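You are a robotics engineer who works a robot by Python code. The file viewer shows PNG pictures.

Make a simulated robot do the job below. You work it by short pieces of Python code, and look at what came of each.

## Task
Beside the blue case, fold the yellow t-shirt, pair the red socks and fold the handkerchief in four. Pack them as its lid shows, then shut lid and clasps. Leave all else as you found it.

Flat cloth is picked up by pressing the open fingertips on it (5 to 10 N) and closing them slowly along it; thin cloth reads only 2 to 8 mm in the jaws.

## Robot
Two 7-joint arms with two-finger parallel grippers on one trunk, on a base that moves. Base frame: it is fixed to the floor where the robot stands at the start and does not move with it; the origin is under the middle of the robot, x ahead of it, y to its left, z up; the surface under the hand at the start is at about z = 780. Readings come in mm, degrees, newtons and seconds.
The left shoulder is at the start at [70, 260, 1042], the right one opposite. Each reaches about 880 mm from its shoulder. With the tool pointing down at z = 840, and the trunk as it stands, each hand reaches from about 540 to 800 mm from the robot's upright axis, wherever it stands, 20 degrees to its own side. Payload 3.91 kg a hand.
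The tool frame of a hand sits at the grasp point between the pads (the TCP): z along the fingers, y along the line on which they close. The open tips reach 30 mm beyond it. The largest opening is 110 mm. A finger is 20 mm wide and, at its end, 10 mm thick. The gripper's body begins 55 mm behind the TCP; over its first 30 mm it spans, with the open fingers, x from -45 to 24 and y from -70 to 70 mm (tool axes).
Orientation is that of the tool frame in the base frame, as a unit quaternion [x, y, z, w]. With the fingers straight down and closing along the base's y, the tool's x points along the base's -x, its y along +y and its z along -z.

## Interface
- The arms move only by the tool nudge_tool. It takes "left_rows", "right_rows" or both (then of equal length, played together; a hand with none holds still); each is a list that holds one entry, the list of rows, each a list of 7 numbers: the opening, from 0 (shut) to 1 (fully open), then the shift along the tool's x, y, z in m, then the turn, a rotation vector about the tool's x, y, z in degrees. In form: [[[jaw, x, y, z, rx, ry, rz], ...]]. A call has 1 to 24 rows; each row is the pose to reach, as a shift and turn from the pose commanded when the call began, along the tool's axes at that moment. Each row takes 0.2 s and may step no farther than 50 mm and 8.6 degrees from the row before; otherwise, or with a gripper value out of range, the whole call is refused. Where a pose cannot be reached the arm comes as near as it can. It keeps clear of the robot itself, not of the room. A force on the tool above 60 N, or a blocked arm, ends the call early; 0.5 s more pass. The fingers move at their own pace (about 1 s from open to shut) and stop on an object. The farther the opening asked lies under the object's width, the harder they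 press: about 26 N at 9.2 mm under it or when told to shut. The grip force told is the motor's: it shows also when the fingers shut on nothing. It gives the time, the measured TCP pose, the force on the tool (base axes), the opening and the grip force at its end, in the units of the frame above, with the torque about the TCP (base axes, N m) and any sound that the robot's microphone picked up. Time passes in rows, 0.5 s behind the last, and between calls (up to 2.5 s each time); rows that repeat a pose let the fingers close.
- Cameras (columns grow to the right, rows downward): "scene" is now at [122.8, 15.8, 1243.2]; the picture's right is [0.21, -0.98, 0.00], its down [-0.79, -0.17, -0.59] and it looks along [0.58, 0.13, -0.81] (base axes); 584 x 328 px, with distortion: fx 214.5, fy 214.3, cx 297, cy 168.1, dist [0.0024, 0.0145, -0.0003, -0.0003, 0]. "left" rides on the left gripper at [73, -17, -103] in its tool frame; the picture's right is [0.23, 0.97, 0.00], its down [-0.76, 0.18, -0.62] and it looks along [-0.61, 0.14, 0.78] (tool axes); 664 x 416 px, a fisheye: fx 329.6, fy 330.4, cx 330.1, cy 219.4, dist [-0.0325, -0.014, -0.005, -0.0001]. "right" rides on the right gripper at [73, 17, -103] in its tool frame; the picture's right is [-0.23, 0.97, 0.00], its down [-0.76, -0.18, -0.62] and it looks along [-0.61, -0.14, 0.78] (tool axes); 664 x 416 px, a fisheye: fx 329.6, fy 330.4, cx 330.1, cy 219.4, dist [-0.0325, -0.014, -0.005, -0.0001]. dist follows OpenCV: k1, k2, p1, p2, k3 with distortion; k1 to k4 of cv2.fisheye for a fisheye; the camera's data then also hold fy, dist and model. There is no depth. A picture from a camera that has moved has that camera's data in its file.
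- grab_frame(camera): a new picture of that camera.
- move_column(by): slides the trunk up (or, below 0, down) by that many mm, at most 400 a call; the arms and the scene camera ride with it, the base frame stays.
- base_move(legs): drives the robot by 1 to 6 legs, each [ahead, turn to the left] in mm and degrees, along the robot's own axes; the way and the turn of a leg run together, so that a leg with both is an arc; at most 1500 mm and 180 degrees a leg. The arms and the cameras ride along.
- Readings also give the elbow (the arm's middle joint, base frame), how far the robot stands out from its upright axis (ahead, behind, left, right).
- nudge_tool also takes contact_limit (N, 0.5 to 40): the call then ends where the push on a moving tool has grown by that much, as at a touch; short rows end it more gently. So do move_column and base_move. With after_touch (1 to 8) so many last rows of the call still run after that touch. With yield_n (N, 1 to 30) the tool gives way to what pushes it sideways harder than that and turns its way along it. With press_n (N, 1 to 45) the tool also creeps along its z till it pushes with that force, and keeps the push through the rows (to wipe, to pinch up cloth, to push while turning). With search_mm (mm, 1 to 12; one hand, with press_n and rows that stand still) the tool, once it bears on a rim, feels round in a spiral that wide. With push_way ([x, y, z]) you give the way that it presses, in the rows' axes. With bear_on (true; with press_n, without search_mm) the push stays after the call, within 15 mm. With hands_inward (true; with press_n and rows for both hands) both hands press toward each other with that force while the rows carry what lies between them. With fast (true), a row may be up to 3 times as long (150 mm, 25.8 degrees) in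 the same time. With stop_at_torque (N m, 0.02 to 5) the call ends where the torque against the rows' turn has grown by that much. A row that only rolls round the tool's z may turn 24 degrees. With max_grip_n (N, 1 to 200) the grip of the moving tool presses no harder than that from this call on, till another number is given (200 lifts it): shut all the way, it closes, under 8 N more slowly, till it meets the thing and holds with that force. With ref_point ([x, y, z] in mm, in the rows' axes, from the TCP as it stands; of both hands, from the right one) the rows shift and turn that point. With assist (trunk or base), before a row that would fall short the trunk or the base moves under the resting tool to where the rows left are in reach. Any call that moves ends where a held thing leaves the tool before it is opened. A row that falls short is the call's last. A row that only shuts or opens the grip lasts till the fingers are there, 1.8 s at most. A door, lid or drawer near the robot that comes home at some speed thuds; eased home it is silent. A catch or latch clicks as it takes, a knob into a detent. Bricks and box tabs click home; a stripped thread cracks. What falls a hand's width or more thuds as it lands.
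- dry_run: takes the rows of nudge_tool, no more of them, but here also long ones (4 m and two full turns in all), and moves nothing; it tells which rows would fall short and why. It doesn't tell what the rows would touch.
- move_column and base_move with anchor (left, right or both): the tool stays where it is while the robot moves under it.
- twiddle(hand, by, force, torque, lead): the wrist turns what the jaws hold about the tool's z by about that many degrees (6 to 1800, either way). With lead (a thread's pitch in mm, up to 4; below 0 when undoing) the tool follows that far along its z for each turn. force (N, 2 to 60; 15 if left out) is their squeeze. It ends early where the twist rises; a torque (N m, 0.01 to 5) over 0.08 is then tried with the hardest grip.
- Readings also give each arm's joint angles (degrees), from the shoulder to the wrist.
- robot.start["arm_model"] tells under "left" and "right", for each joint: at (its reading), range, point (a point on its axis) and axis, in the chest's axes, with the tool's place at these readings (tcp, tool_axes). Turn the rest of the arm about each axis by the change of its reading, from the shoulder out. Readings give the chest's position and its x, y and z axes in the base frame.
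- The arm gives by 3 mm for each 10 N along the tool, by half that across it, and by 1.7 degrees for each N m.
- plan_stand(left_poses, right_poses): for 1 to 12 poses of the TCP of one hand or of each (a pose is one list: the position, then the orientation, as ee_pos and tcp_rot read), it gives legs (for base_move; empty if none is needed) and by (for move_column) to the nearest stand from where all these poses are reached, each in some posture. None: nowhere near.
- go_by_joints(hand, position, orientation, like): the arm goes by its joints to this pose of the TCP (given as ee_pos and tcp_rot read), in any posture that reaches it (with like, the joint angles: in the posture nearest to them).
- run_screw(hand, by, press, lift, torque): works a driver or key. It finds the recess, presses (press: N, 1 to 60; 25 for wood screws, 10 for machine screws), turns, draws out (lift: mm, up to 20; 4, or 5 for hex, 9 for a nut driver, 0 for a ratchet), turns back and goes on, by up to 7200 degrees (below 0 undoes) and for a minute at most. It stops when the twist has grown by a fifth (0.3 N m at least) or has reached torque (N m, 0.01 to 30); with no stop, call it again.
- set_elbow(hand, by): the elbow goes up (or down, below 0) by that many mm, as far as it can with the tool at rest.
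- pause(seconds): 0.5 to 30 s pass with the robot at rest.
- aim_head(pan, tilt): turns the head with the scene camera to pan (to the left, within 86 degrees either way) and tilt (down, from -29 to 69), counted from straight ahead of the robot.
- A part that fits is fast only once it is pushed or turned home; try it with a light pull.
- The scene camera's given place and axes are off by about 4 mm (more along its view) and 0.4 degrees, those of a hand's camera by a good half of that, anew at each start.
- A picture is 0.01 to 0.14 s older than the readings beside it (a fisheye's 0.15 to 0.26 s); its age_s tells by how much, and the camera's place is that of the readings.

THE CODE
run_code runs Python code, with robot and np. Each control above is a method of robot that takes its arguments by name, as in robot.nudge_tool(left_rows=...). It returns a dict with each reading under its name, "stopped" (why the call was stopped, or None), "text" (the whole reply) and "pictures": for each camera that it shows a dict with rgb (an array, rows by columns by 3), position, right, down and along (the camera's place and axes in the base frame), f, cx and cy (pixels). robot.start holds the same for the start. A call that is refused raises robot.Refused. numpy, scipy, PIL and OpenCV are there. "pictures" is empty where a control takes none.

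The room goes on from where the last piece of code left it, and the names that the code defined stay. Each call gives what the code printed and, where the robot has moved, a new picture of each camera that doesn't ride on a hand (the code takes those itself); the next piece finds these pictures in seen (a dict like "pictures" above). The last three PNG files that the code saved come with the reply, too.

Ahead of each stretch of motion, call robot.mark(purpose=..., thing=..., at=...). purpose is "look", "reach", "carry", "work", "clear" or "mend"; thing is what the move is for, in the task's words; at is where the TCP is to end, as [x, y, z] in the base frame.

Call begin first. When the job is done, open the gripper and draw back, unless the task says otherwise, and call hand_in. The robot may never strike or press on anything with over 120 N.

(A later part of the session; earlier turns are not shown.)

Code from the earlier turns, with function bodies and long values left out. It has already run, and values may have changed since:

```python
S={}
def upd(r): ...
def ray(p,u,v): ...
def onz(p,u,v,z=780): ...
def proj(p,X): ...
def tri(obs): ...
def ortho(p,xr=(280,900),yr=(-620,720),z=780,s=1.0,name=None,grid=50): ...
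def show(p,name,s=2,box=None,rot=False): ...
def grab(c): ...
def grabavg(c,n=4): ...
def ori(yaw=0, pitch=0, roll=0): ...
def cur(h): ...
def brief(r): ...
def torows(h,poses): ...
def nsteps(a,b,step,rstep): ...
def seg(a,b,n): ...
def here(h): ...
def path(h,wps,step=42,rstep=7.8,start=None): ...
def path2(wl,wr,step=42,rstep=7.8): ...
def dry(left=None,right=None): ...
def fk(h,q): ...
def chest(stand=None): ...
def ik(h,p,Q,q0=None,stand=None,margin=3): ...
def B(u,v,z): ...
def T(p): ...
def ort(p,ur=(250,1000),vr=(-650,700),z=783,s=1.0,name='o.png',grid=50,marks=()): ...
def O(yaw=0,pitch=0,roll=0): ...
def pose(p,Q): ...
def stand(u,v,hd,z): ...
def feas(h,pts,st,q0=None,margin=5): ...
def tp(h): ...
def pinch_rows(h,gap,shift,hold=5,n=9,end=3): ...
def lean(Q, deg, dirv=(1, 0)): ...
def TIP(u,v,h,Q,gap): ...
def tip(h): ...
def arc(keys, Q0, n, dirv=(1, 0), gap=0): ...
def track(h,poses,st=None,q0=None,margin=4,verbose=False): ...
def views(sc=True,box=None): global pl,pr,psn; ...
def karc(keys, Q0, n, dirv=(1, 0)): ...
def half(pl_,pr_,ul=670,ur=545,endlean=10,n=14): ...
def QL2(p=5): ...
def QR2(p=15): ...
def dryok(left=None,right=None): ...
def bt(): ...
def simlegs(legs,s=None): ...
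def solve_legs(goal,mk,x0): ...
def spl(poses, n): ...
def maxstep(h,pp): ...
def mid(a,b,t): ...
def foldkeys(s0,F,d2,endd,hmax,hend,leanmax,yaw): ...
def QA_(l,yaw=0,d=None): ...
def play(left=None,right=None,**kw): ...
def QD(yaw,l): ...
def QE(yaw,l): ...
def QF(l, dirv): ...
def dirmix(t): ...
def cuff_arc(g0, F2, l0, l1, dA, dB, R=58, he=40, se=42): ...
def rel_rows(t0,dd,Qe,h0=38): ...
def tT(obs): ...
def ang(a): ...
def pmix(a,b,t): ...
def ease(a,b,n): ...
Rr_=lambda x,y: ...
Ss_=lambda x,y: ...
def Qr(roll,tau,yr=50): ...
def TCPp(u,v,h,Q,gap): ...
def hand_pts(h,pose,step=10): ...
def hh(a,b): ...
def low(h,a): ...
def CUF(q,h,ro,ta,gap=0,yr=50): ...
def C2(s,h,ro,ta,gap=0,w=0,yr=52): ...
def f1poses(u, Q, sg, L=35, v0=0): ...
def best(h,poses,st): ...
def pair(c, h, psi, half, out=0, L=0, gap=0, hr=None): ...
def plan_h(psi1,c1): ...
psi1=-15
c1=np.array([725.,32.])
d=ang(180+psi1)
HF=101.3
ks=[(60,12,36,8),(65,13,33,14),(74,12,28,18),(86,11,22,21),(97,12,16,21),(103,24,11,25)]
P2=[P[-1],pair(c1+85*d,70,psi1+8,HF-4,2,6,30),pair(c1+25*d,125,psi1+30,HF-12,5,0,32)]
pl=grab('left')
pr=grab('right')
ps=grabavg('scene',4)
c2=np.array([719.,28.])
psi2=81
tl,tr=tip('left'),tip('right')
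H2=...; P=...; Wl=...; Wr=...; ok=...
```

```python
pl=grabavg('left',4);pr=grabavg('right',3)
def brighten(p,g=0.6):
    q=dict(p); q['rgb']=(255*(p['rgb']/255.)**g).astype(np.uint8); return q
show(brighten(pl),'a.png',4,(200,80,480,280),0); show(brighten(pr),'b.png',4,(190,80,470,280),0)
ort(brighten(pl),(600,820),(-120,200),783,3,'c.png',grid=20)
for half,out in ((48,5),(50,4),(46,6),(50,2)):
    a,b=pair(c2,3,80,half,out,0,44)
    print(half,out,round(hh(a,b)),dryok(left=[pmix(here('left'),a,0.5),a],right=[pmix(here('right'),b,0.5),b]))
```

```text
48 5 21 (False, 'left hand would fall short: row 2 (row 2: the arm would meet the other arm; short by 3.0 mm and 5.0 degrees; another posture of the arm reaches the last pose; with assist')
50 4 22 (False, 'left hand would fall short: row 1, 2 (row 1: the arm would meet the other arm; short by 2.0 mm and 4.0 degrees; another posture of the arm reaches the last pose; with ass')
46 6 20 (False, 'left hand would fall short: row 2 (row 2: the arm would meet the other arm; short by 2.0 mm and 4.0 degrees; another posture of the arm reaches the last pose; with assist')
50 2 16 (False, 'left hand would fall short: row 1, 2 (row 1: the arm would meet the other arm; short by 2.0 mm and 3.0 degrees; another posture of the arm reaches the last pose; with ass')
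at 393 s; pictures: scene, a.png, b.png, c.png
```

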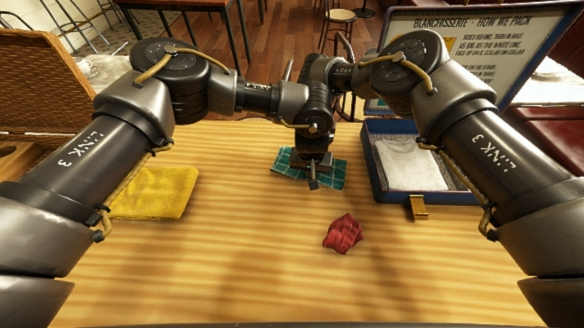

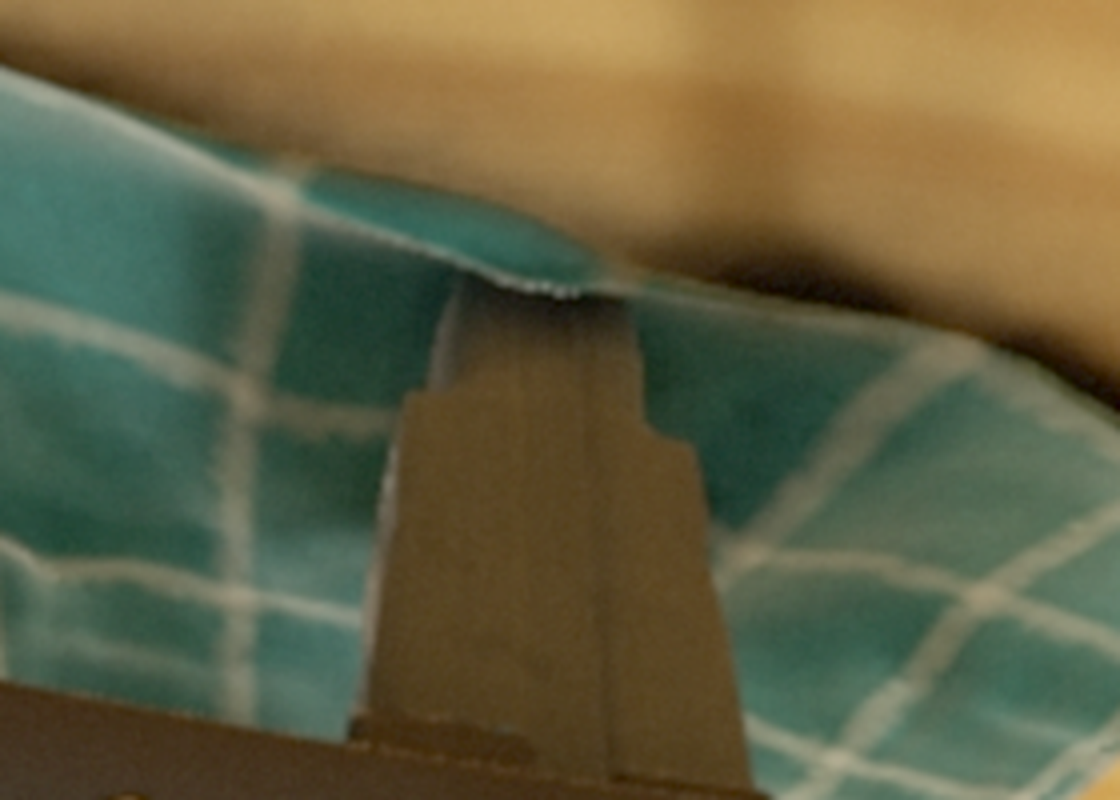

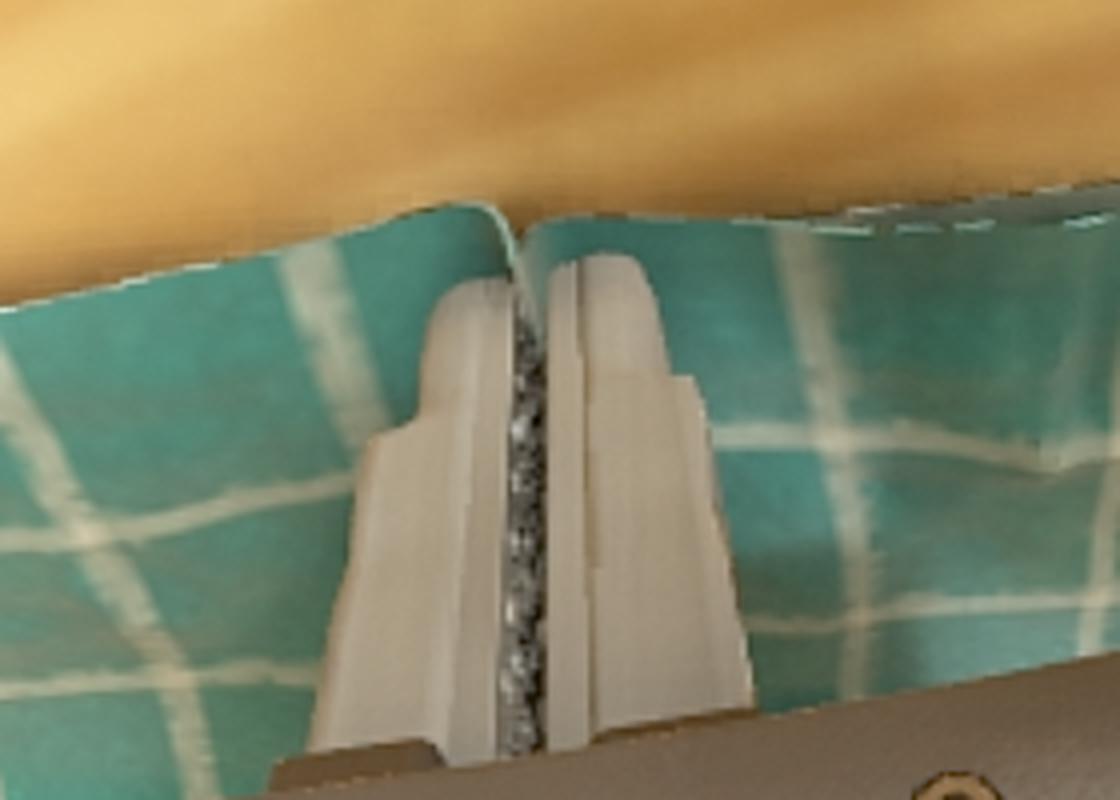

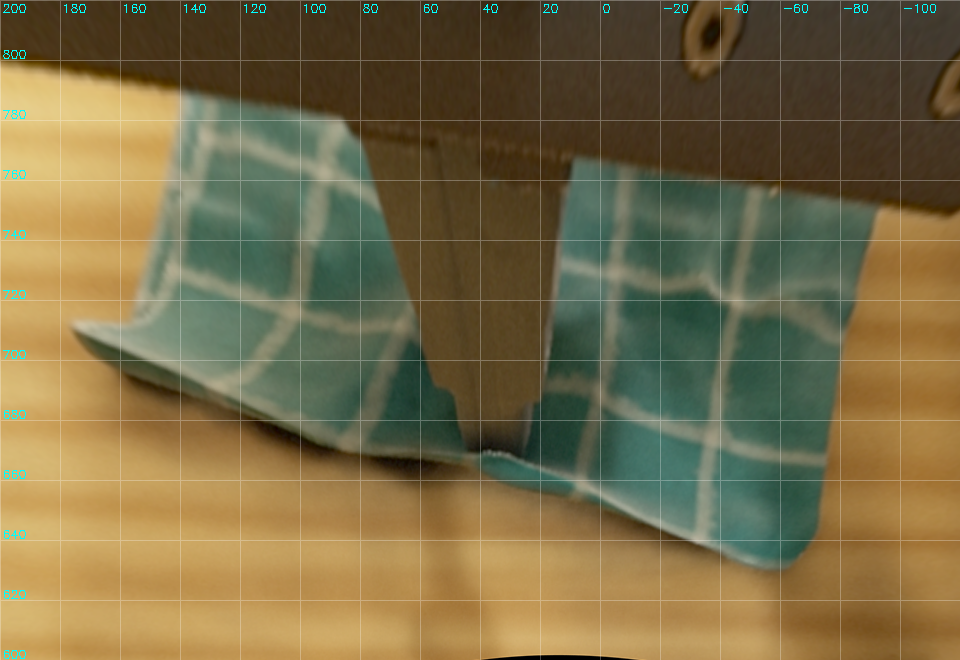

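```python
pN=np.array([679.,34.]); pF=np.array([761.,21.])
hr=here('right'); hl=here('left')
Wr=[(hr[0],hr[1],g_/110) for g_ in (9,17,25,31)]
Wr+=spl([Wr[-1],TIP(pF[0]+2,pF[1],12,O(171,8),40),TIP(pF[0],pF[1],9,O(171,1),46)],4)
Wl=spl([hl,TIP(pN[0]-3,pN[1],13,O(-11,16),8),TIP(pN[0]-6,pN[1]+1,20,O(-14,21),36),TIP(pN[0]-8,pN[1]+1,22,O(-14,22),48)],8)
ok=dryok(left=Wl,right=Wr); print(ok)
if ok[0]:
    robot.mark(purpose='mend',thing="handkerchief: pinch both layers anew",at=[float(x) for x in Wr[-1][0]])
    r=play(left=Wl,right=Wr)
    pr0=grab('right')
    r=play(right=pinch_rows('right',46,(0,0),hold=5,n=9),press_n=8)
    print(tip('right'))
    pl=grab('left');pr=grab('right')
    show(brighten(pr0,.8),'a.png',1.8); show(brighten(pr,.8),'b.png',1.8); show(brighten(pl,.7),'c.png',1.8)
```

```text
(True, '')
t=397.0 stopped=None
 left p=[644.2, 152.4, 828.1] q=[0.034, 0.981, -0.005, 0.191] F=[0.0, -0.1, -0.2] gap=48.1 grip=0.0 J=[87.8, -2.1, -98.5, 97.1, -79.4, -25.1, 172.7]
 right p=[746.4, 152.3, 816.2] q=[1.0, 0.01, -0.011, 0.003] F=[-0.4, -0.2, 0.3] gap=46.5 grip=0.0 J=[98.7, -3.2, -126.1, 64.8, -60.0, 24.1, -8.1]
  >left joints allow a turn about the tool's z of: [340.0, 0.0]
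  >right joints allow a turn about the tool's z of: [190.0, -180.0]
t=400.9 stopped=None
 left p=[643.5, 152.4, 828.5] q=[0.034, 0.981, -0.005, 0.191] F=[-0.1, -0.2, -0.2] gap=48.1 grip=0.1 J=[87.8, -2.1, -98.5, 97.0, -79.4, -25.1, 172.7]
 right p=[746.7, 152.3, 812.0] q=[1.0, 0.009, -0.012, 0.001] F=[-1.0, -1.4, 8.8] gap=3.1 grip=12.7 J=[98.1, -3.3, -126.1, 63.9, -59.9, 24.1, -8.5]
  >right joints allow a turn about the tool's z of: [190.0, -180.0]
[761.1  20.4   1. ]
at 401 s; pictures: scene, a.png, b.png, c.png
```

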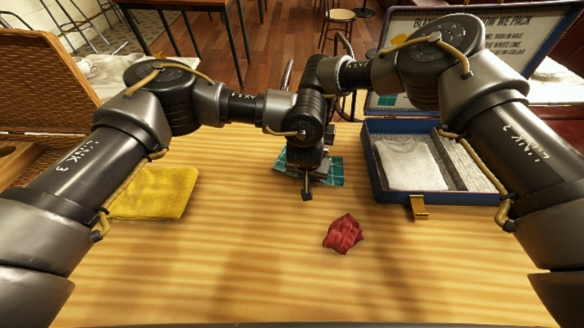

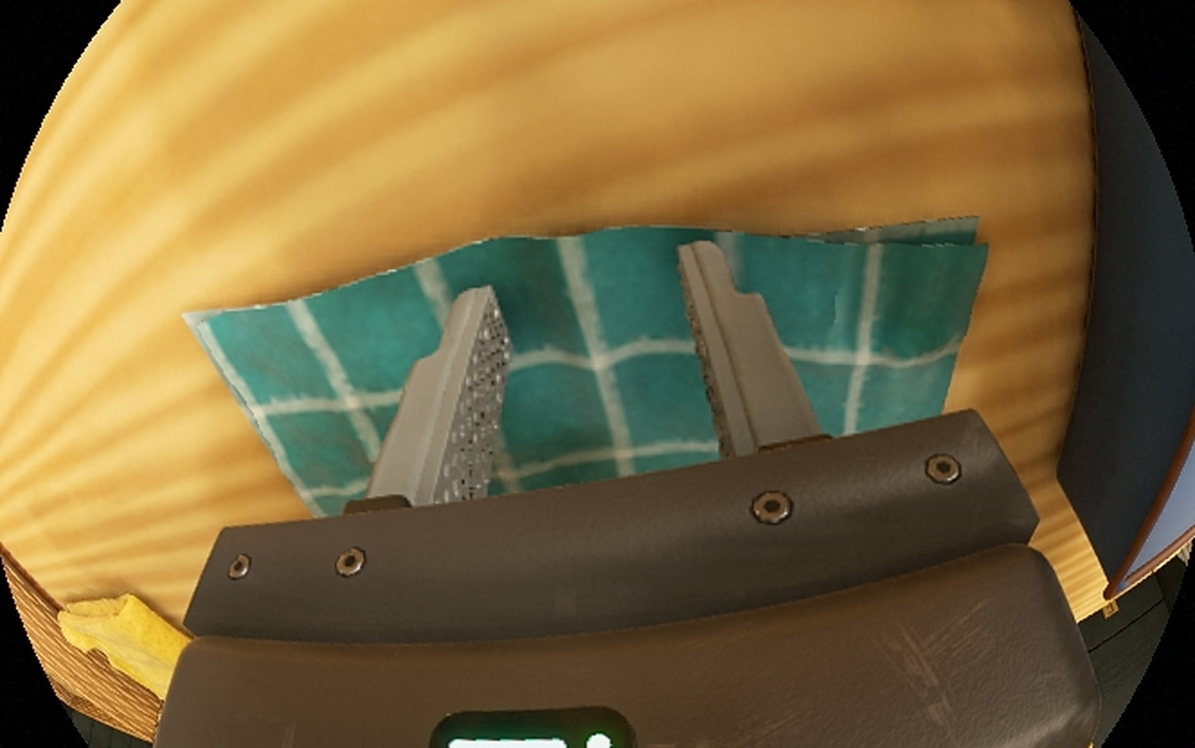

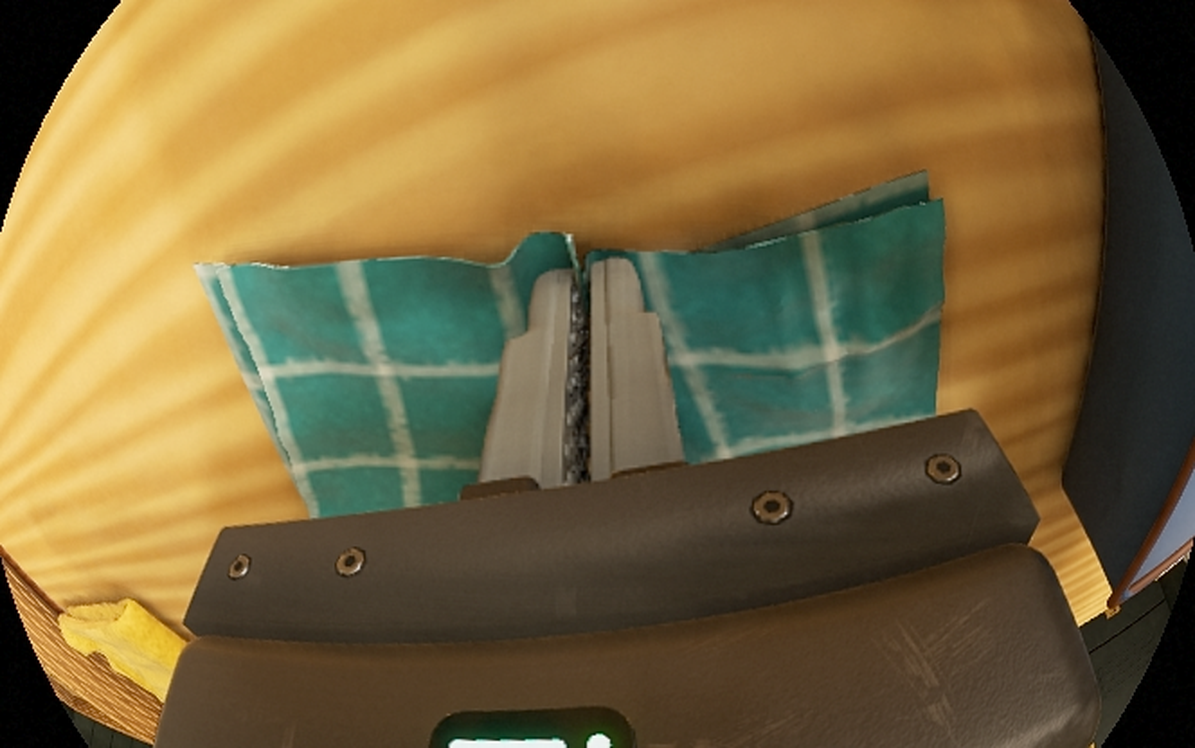

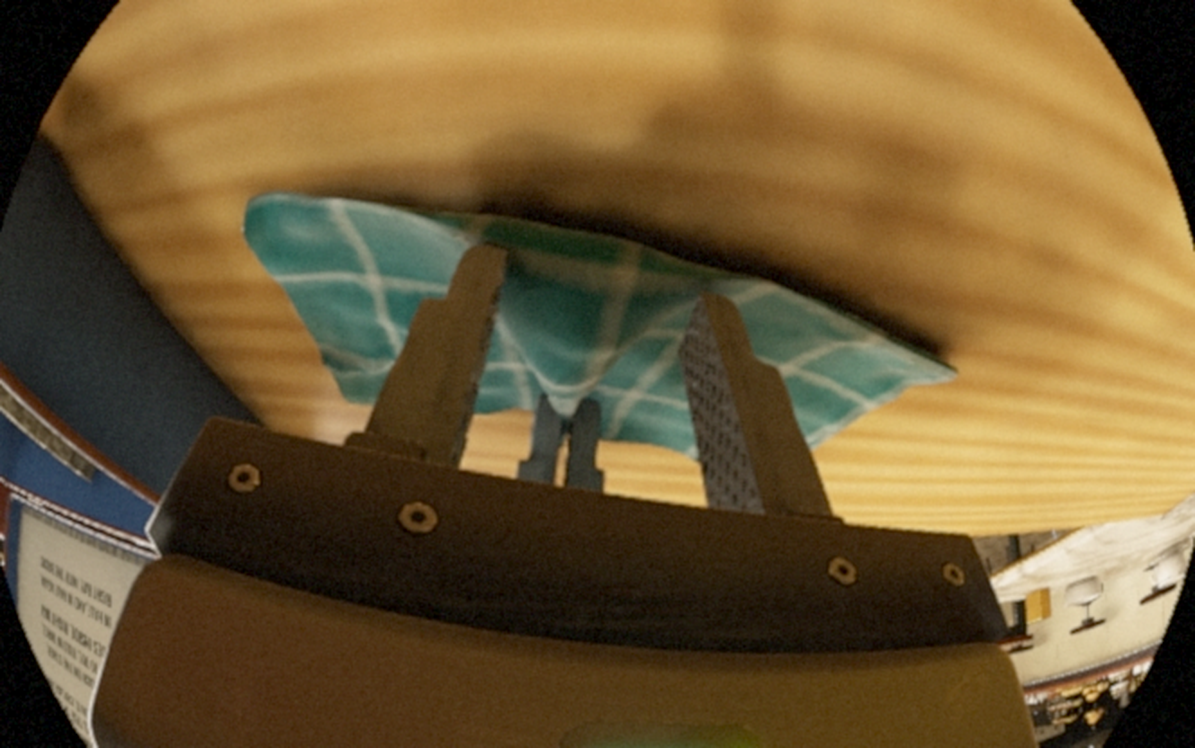

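```python
ort(brighten(pl,.7),(600,820),(-120,200),784,3,'c.png',grid=20)
for lr,ll,ps_ in ((19,1,-11),(21,1,-11),(19,2,-13)):
    a=TIP(679,34,12,O(ps_,ll),46); b=TIP(761,20.4,5,O(171,lr),0)
    print(lr,ll,dryok(left=ease(here('left'),a,6),right=ease(here('right'),b,6)))
```

```text
19 1 (False, 'left hand would fall short: row 4, 5 (row 4: the arm would meet the other arm; short by 3.0 mm and 4.0 degrees; the last pose is in reach with the trunk moved by -450.0 m')
21 1 (False, 'right hand would fall short: row 5, 6 (row 5: the arm would meet the other arm; short by 2.0 mm and 3.0 degrees; the last pose is in reach with the trunk moved by -150.0 ')
19 2 (False, 'left hand would fall short: row 4, 5 (row 4: the arm would meet the other arm; short by 3.0 mm and 3.0 degrees; the last pose is in reach with the trunk moved by -350.0 m')
at 401 s; pictures: scene, c.png
```

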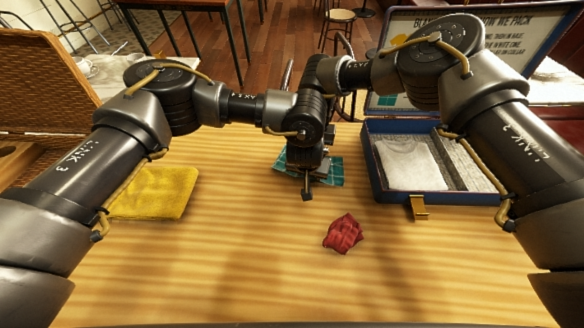

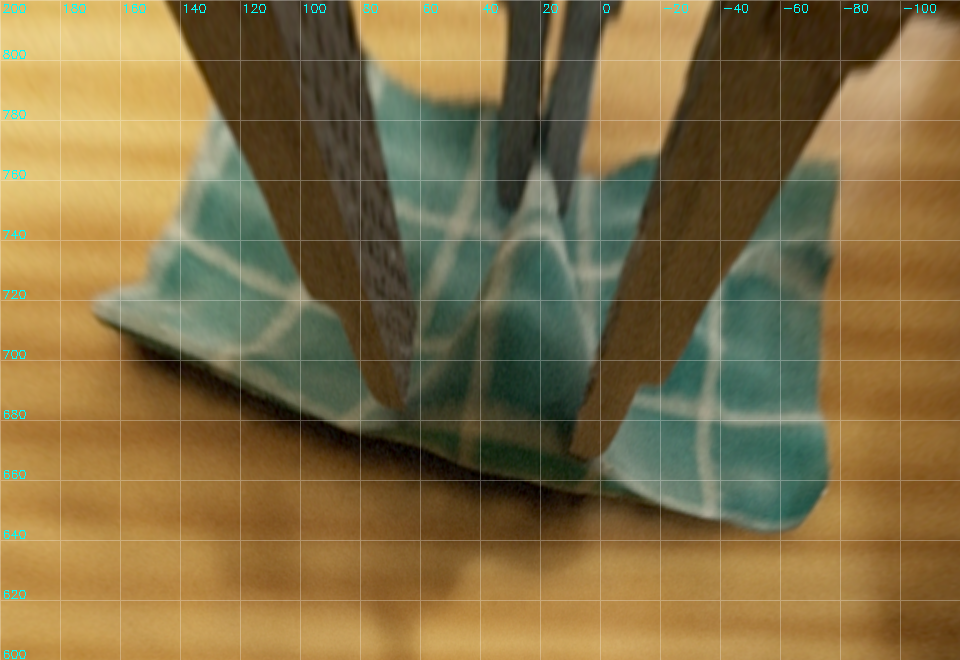

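```python
for lr,ll in ((21,1),(23,1),(23,3),(25,2)):
    a=TIP(682,42,13,O(-15,ll),46); b=TIP(761,20.4,5.5,O(168,lr),0)
    Wl=[here('left')]+ease(here('left'),a,7); Wr=ease(here('right'),b,5)+[b]*3
    ok=dryok(left=Wl,right=Wr); print(lr,ll,ok)
```

```text
21 1 (False, 'left hand would fall short: row 5, 6, 7, 8 (row 5: the arm would meet the other arm; short by 5.0 mm and 5.0 degrees; the last pose is in reach with the trunk moved by -3 | right hand would fall short: row 6, 7, 8 (row 6: joint 3 at its end (1 is at the shoulder); short by 3.0 mm and 2.0 degrees; another posture of the arm reaches the last p')
23 1 (False, 'left hand would fall short: row 5, 6, 7, 8 (row 5: the arm would meet the other arm; short by 4.0 mm and 4.0 degrees; the last pose is in reach with the trunk moved by -3 | right hand would fall short: row 5, 6, 7, 8 (row 5: joint 3 at its end (1 is at the shoulder); short by 3.0 mm and 5.0 degrees; another posture of the arm reaches the las')
23 3 (False, 'left hand would fall short: row 6, 7, 8 (row 6: the arm would meet the other arm; short by 6.0 mm and 5.0 degrees; the last pose is in reach with the trunk moved by -350. | right hand would fall short: row 5, 6, 7, 8 (row 5: joint 3 at its end (1 is at the shoulder); short by 4.0 mm and 4.0 degrees; another posture of the arm reaches the las')
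25 2 (False, 'left hand would fall short: row 5, 6, 7, 8 (row 5: the arm would meet the other arm; short by 3.0 mm and 3.0 degrees; the last pose is in reach with the trunk moved by -3 | right hand would fall short: row 4, 5, 6, 7, 8 (row 4: joint 3 at its end (1 is at the shoulder); short by 3.0 mm and 3.0 degrees; another posture of the arm reaches the ')
at 401 s; pictures: scene
```

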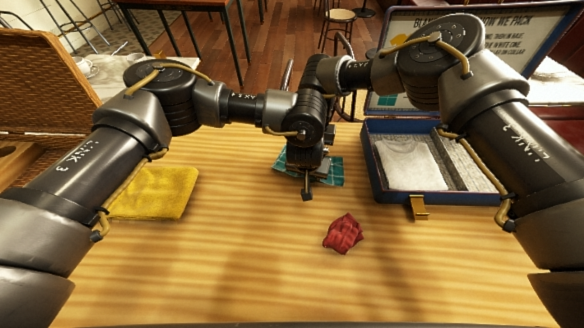

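```python
for sh,lr,sd,ll in (((0,0),17,15,1),((0,0),18,22,1),((-25,0),20,12,1),((-40,0),23,8,1),((-30,-15),22,10,1),((-50,-15),24,6,1)):
    a=TIP(680+sh[0],43+sh[1],14,O(-15,ll),46); b=TIP(761+sh[0],20.4+sh[1],7,lean(O(168,lr),sd,(-0.2,-0.98)),0)
    Wl=ease(here('left'),TIP(672+sh[0],44+sh[1],24,O(-15,16),46),4); Wl+=ease(Wl[-1],a,4); Wr=ease(here('right'),b,5)+[b]*3
    ok=dryok(left=Wl,right=Wr); print(sh,lr,sd,ll,ok)
```

```text
(0, 0) 17 15 1 (True, '')
(0, 0) 18 22 1 (True, '')
(-25, 0) 20 12 1 (True, '')
(-40, 0) 23 8 1 (False, 'left hand would fall short: row 2, 3, 4 (row 2: joint 5, 7 at its end (1 is at the shoulder); short by 7.0 mm and 1.0 degrees; the last pose is in reach with the trunk mo')
(-30, -15) 22 10 1 (True, '')
(-50, -15) 24 6 1 (False, 'left hand would fall short: row 2, 3, 4, 5 (row 2: joint 5, 7 at its end (1 is at the shoulder); short by 14.0 mm and 1.0 degrees; another posture of the arm reaches the ')
at 401 s; pictures: scene
```

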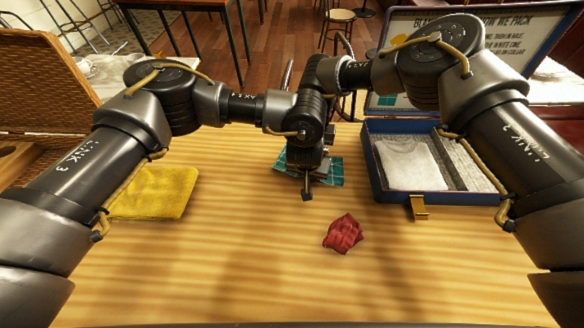

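```python
a=TIP(680,43,16,O(-15,1),46); b=TIP(761,20.4,7,lean(O(168,17),15,(-0.2,-0.98)),0)
Wl=ease(here('left'),TIP(672,44,26,O(-15,16),46),3); Wl+=ease(Wl[-1],a,4); Wr=ease(here('right'),b,4)+[b]*3
ok=dryok(left=Wl,right=Wr); print(ok)
if ok[0]:
    robot.mark(purpose='reach',thing="handkerchief: near end of the second middle line",at=[float(x) for x in a[0]])
    r=play(left=Wl,right=Wr)
    pl=grab('left')
    show(brighten(pl,.7),'a.png',1.8)
    ort(brighten(pl,.7),(600,820),(-120,200),784,3,'c.png',grid=20)
```

```text
(True, '')
t=402.8 stopped=None
 left p=[662.0, 161.1, 826.3] q=[0.043, 0.999, -0.004, 0.009] F=[0.1, -0.2, -0.3] gap=45.1 grip=0.0 J=[94.2, -6.9, -107.1, 75.6, -73.2, 7.7, 156.5]
 right p=[754.7, 144.5, 814.6] q=[0.981, 0.003, -0.145, -0.129] F=[-0.8, -0.6, 5.3] gap=3.0 grip=12.6 J=[94.1, 3.2, -123.5, 55.0, -54.3, 42.8, -17.6]
  >left joints allow a turn about the tool's z of: [350.0, -20.0]
  >right joints allow a turn about the tool's z of: [210.0, -180.0]
at 403 s; pictures: scene, a.png, c.png
```

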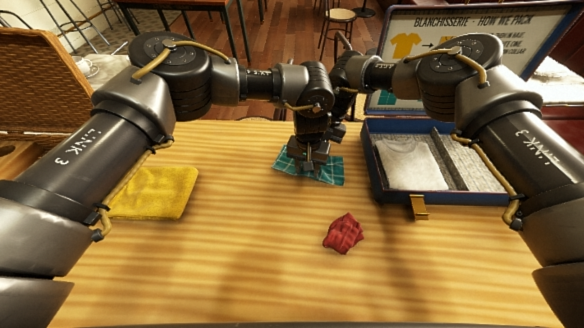

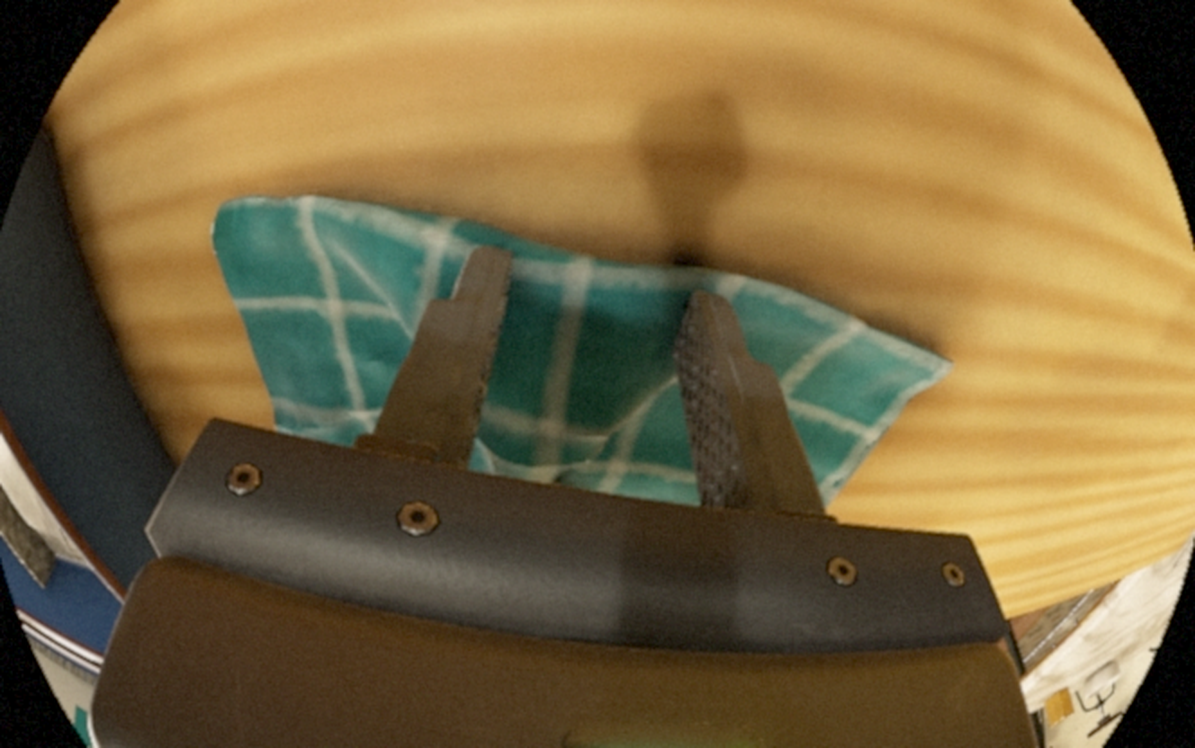

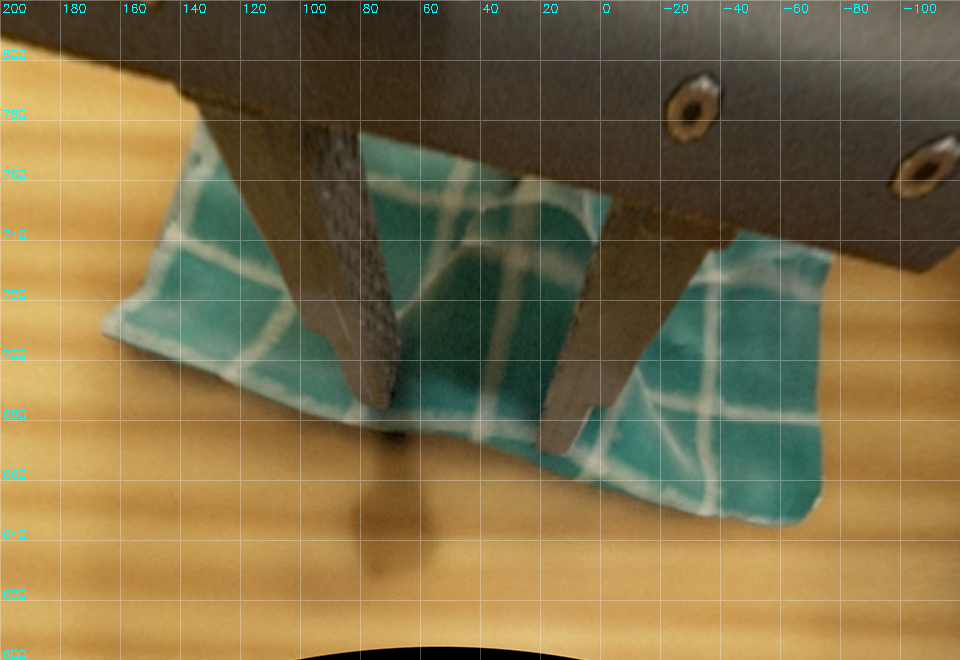

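```python
a=TIP(685,40,8,O(-15,2),46)
W=ease(here('left'),a,2); ok=dryok(left=W); print(ok)
if ok[0]:
    r=play(left=W)
    r=play(left=pinch_rows('left',46,(0,0),hold=5,n=9),press_n=8)
    tl,tr=tip('left'),tip('right'); print(tl,tr,np.linalg.norm(tl[:2]-tr[:2]))
    pl=grab('left');pr=grab('right')
    show(brighten(pl,.7),'a.png',1.8);show(brighten(pr,.8),'b.png',1.8)
```

```text
(True, '')
t=403.5 stopped=None
 left p=[666.7, 158.3, 819.1] q=[0.043, 0.999, 0.0, 0.015] F=[-0.1, 0.0, -0.1] gap=45.1 grip=0.0 J=[93.6, -7.8, -107.9, 74.1, -72.6, 6.8, 156.0]
 right p=[754.6, 144.4, 814.7] q=[0.981, 0.003, -0.144, -0.129] F=[0.3, -0.3, 4.5] gap=3.0 grip=12.8 J=[94.2, 3.4, -123.3, 55.3, -54.3, 42.5, -17.5]
  >left joints allow a turn about the tool's z of: [350.0, -20.0]
t=407.6 stopped=None
 left p=[666.9, 157.9, 811.8] q=[0.042, 0.999, 0.003, 0.017] F=[0.0, 0.7, 6.8] gap=2.4 grip=26.3 J=[92.7, -8.1, -108.2, 73.4, -72.5, 6.0, 155.7]
 right p=[754.0, 144.2, 814.7] q=[0.981, 0.003, -0.144, -0.129] F=[-0.4, -0.4, 4.6] gap=3.0 grip=12.5 J=[94.1, 3.4, -123.3, 55.3, -54.3, 42.5, -17.5]
  >left joints allow a turn about the tool's z of: [350.0, -20.0]
[685.2  39.7   0.8] [760.5  20.    5.9] 77.82513834575266
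at 408 s; pictures: scene, a.png, b.png
```

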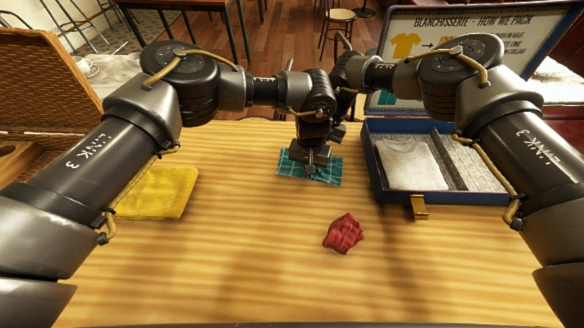

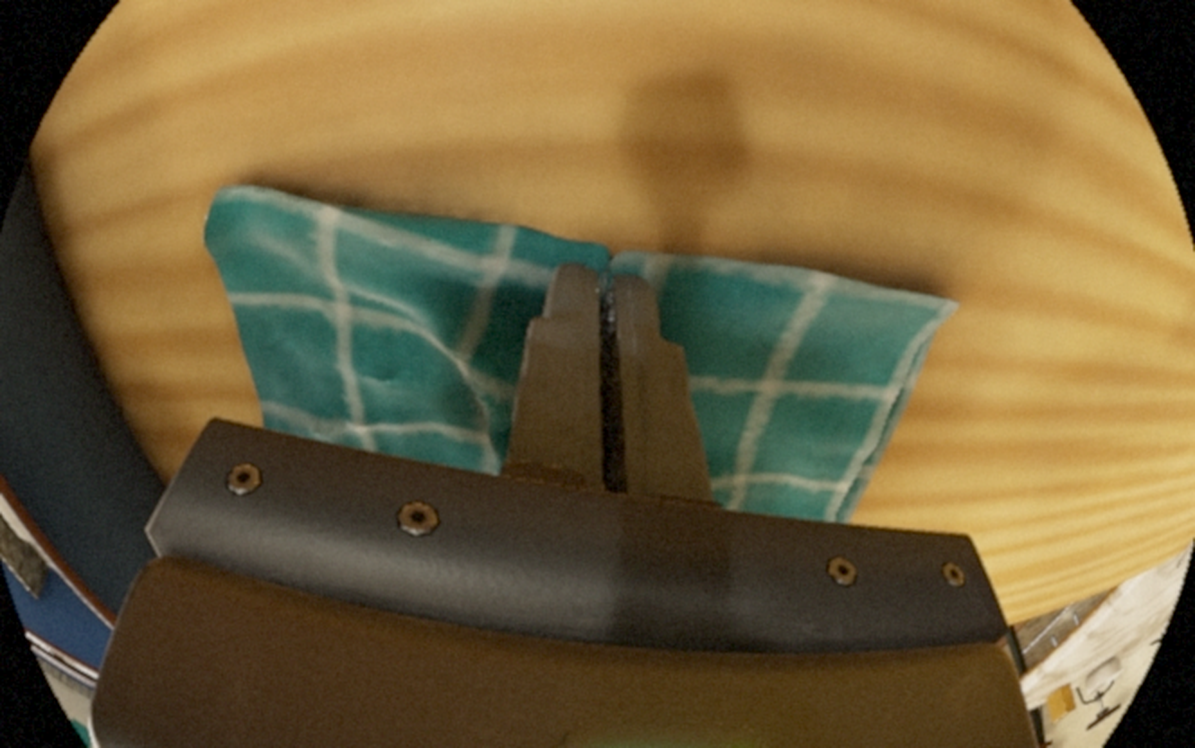

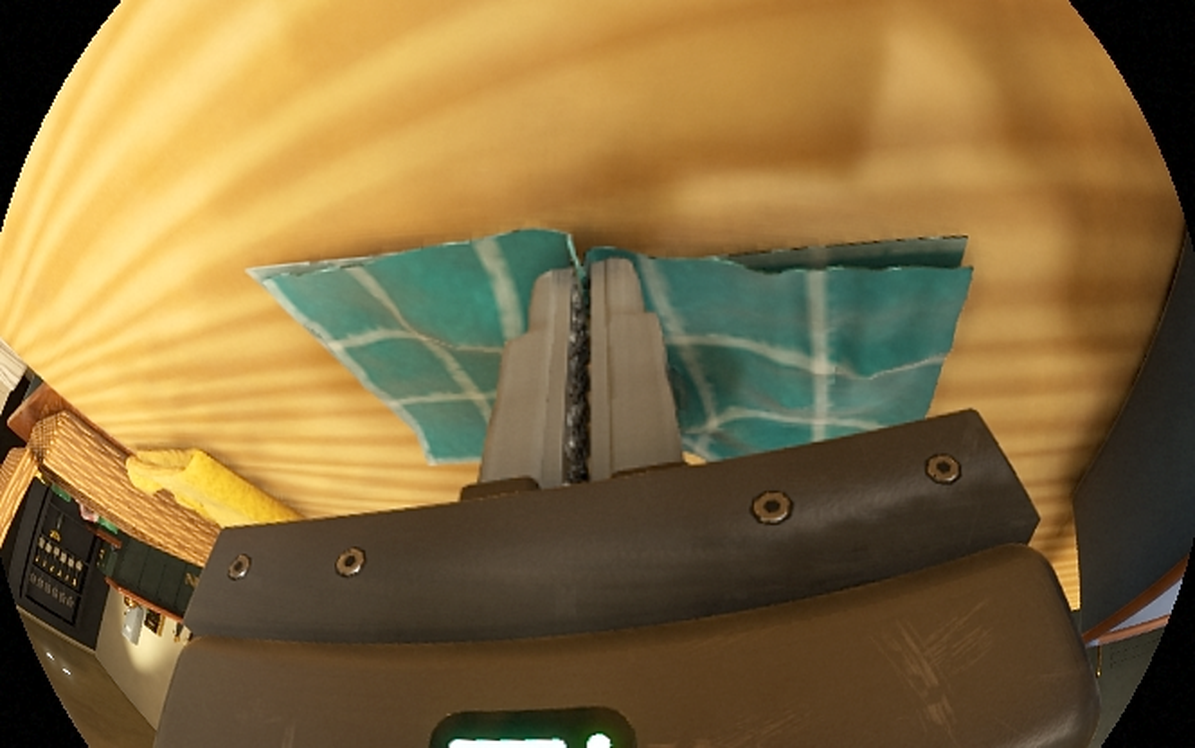

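```python
ort(brighten(pl,.7),(620,820),(-100,170),783,3.6,'a.png',grid=20,marks=[tuple(tl[:2]),tuple(tr[:2])])
ort(brighten(pr,.8),(620,820),(-100,170),783,3.6,'b.png',grid=20,marks=[tuple(tl[:2]),tuple(tr[:2])])
```

```text
at 408 s; pictures: a.png, b.png
```

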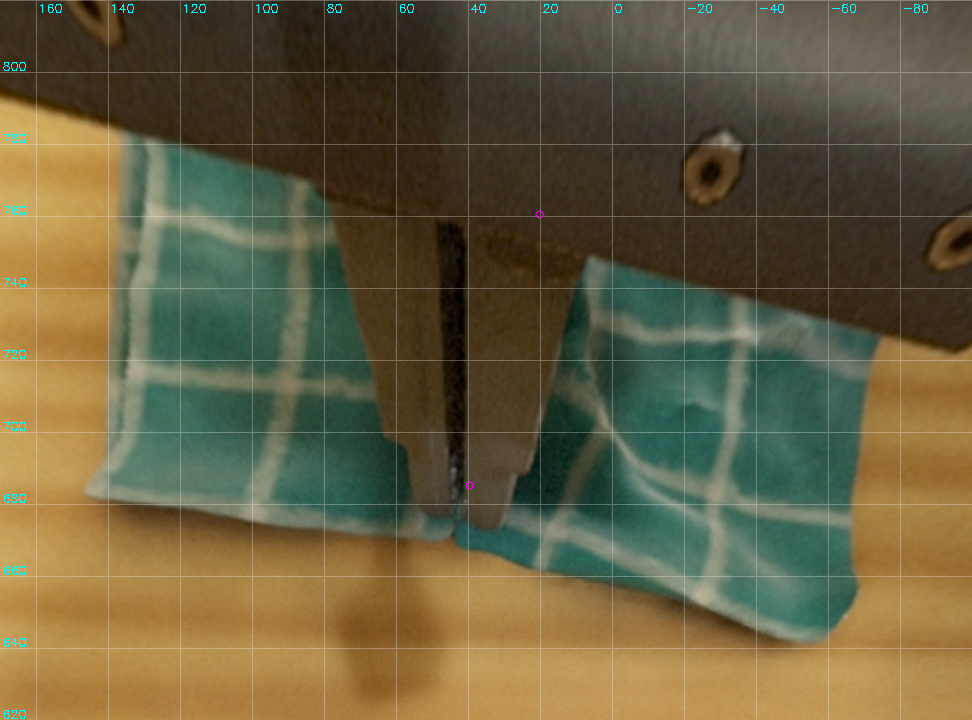

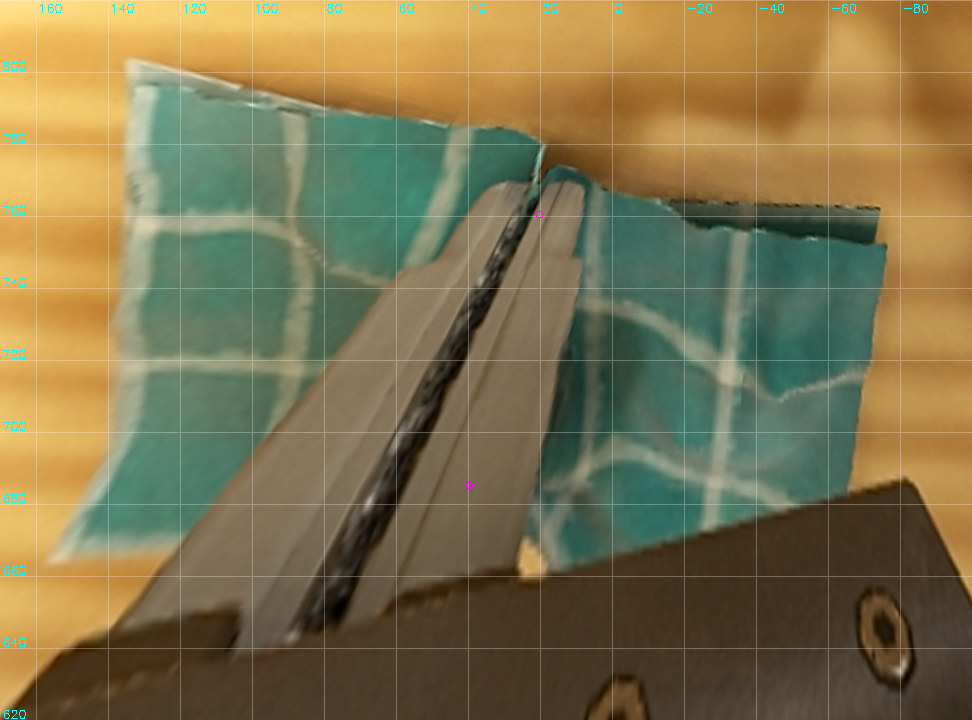

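```python
hl=here('left')
W=[(hl[0],hl[1],g_/110) for g_ in (10,20,30,38)]
a=TIP(684,31,8,O(-11,2),44)
W+=[TIP(685,37,9,O(-14,2),44),a]
ok=dryok(left=W); print(ok)
if ok[0]:
    robot.mark(purpose='mend',thing="handkerchief: centre the left pinch",at=[float(x) for x in a[0]])
    r=play(left=W)
    pl=grab('left')
    ort(brighten(pl,.7),(620,820),(-100,170),783,3.6,'a.png',grid=20,marks=[tuple(tip('left')[:2]),tuple(tr[:2])])
```

```text
(True, '')
t=415.2 stopped=None
 left p=[666.9, 149.4, 816.3] q=[0.009, 1.0, -0.002, 0.014] F=[0.2, 0.1, -0.2] gap=44.2 grip=0.0 J=[92.6, -8.9, -106.8, 72.4, -73.5, 6.1, 159.2]
 right p=[754.1, 144.2, 814.7] q=[0.981, 0.003, -0.145, -0.129] F=[-0.9, -0.7, 5.1] gap=3.0 grip=12.2 J=[94.2, 3.4, -123.3, 55.3, -54.3, 42.5, -17.5]
  >left joints allow a turn about the tool's z of: [350.0, -10.0]
at 415 s; pictures: scene, a.png
```

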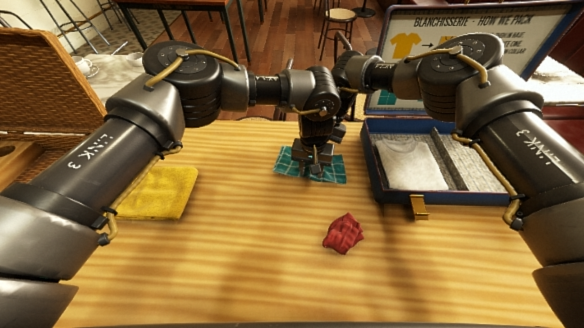

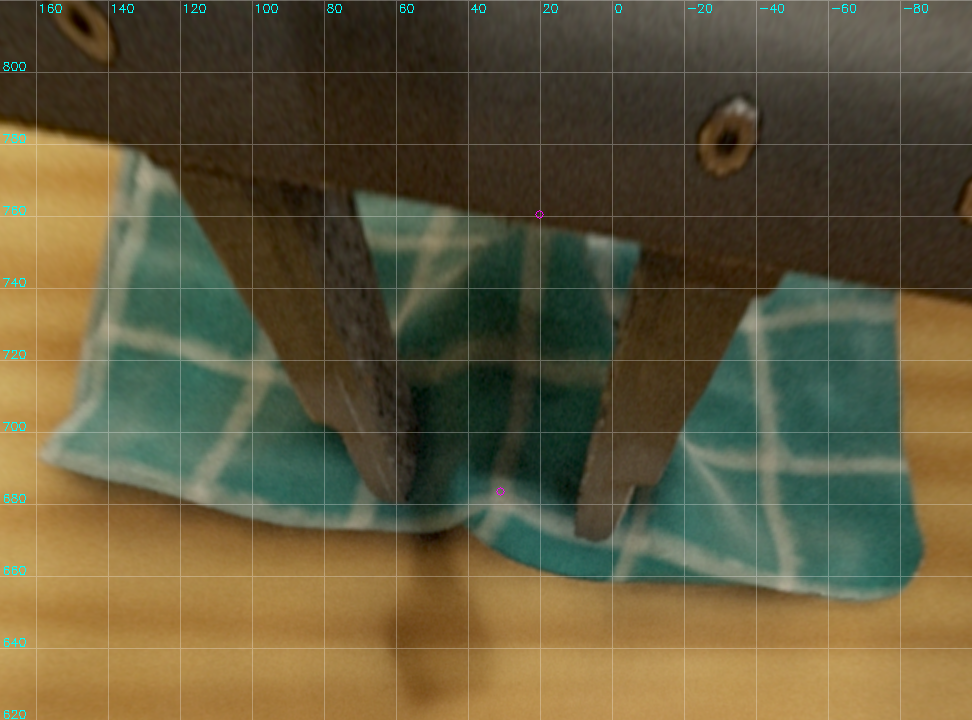

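```python
r=play(left=pinch_rows('left',44,(0,-3),hold=4,n=9),press_n=9)
tl,tr=tip('left'),tip('right'); print(tl,tr,np.linalg.norm(tl[:2]-tr[:2]))
pl=grab('left');pr=grab('right')
ort(brighten(pl,.7),(620,820),(-100,170),783,3.6,'a.png',grid=20,marks=[tuple(tl[:2]),tuple(tr[:2])])
ort(brighten(pr,.8),(620,820),(-100,170),783,3.6,'b.png',grid=20,marks=[tuple(tl[:2]),tuple(tr[:2])])
```

```text
t=421.2 stopped=None
 left p=[667.4, 146.0, 811.8] q=[0.011, 1.0, 0.0, 0.017] F=[0.4, 0.4, 9.1] gap=5.0 grip=26.0 J=[92.0, -9.7, -107.0, 71.3, -73.4, 5.6, 158.7]
 right p=[753.9, 144.1, 814.7] q=[0.981, 0.003, -0.144, -0.129] F=[0.1, -0.1, 3.9] gap=3.0 grip=12.9 J=[94.1, 3.4, -123.3, 55.3, -54.3, 42.5, -17.5]
  >left joints allow a turn about the tool's z of: [350.0, -20.0]
[683.6  27.7   0.8] [760.4  19.9   5.9] 77.18848652797975
at 421 s; pictures: scene, a.png, b.png
```

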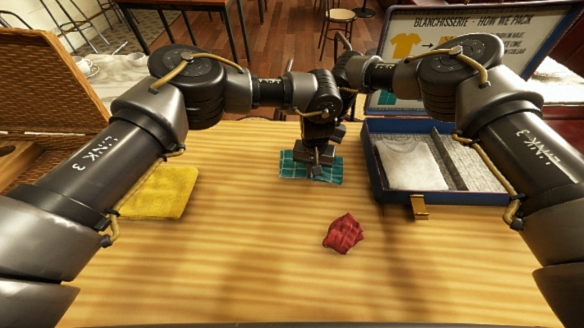

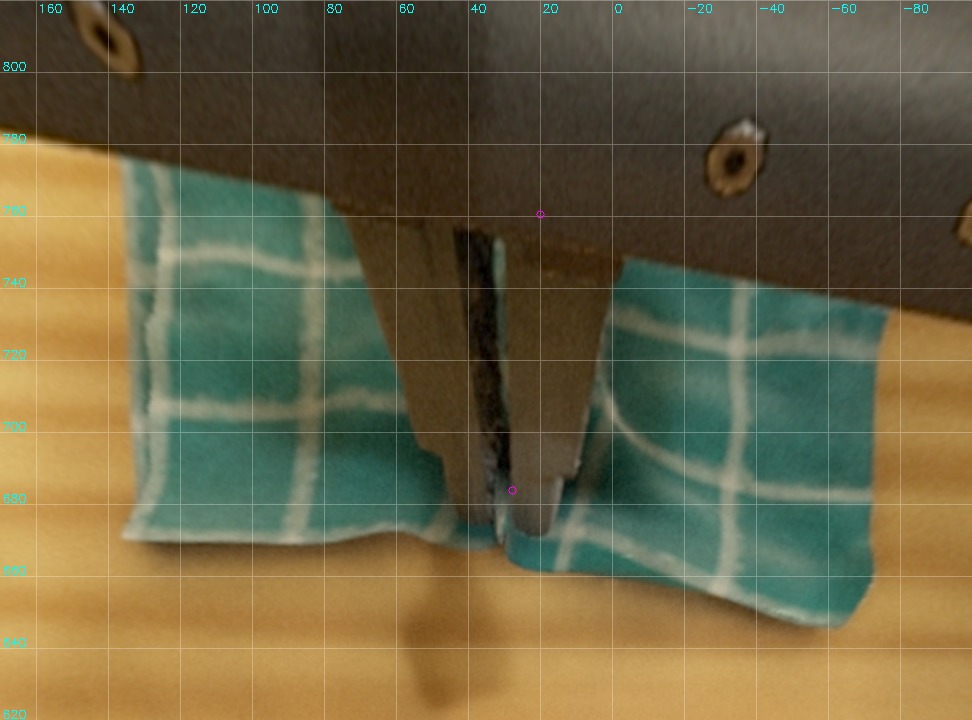

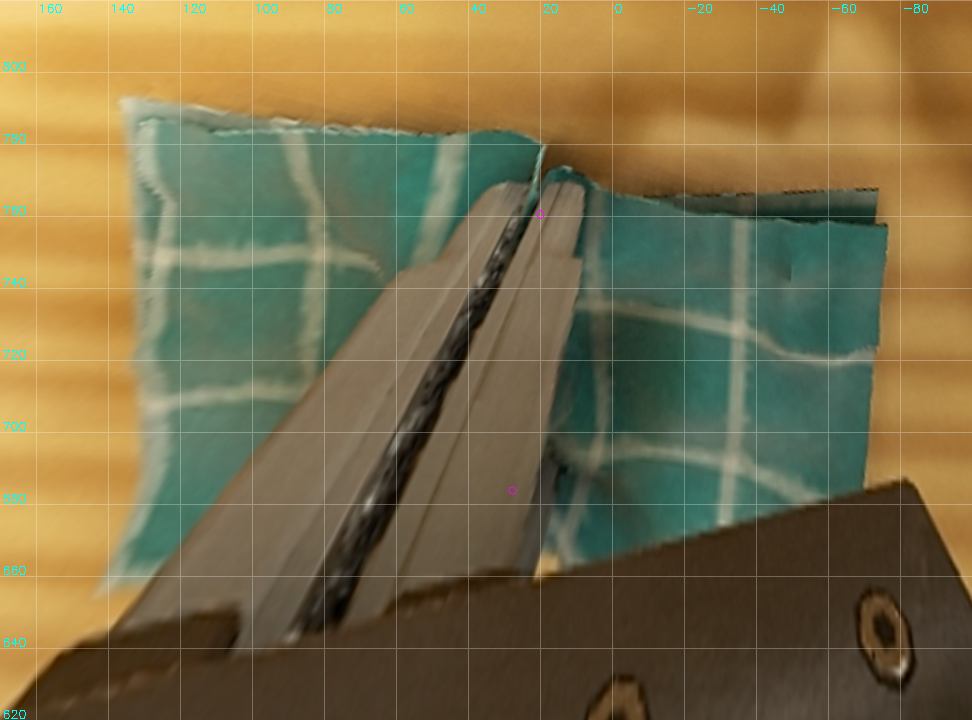

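```python
c2=np.array([722.,24.]); H2=37.5; OUT=12.5
P=[(here('left'),here('right')),pair(c2+[2,0],42,80,H2,OUT),pair(c2+[8,6],100,68,H2,OUT),pair(c2+[35,24],134,35,H2,OUT,3),pair((792,62),134,0,H2,OUT,10)]
Wl=spl([p[0] for p in P],18); Wr=spl([p[1] for p in P],18)
ok=dryok(left=Wl,right=Wr); print(ok)
if ok[0]:
    robot.mark(purpose='work',thing="handkerchief: lift it by the second middle line",at=[float(x) for x in Wl[-1][0]])
    r=play(left=Wl,right=Wr)
    print(tip('left'),tip('right'))
```

```text
(True, '')
t=425.9 stopped=None
 left p=[757.9, 241.9, 939.1] q=[0.642, 0.754, -0.006, 0.141] F=[0.0, -0.3, -0.3] gap=2.9 grip=26.2 J=[108.9, 5.1, -115.8, 74.8, -54.9, 19.3, 73.0]
 right p=[772.1, 154.6, 941.1] q=[0.764, -0.63, -0.029, -0.137] F=[-0.3, 0.0, -0.1] gap=3.0 grip=12.4 J=[101.6, 11.9, -99.1, 76.5, -70.4, 8.4, 67.9]
  >left joints allow a turn about the tool's z of: [260.0, -110.0]
  >right joints allow a turn about the tool's z of: [110.0, -260.0]
[793.5  99.9 129.3] [792.3  24.8 131.3]
at 426 s; pictures: scene
```

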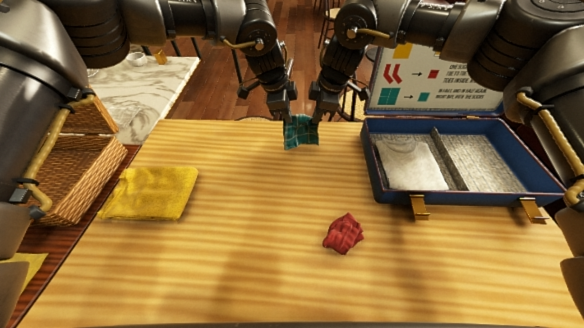

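```python
pl=grab('left');pr=grab('right');ps=grabavg('scene',4)
show(brighten(pl,.7),'a.png',4,(220,20,440,280),0); show(brighten(pr,.8),'b.png',4,(230,20,450,280),0); show(brighten(ps,.8),'c.png',9,(245,95,360,170))
```

```text
at 427 s; pictures: a.png, b.png, c.png
```

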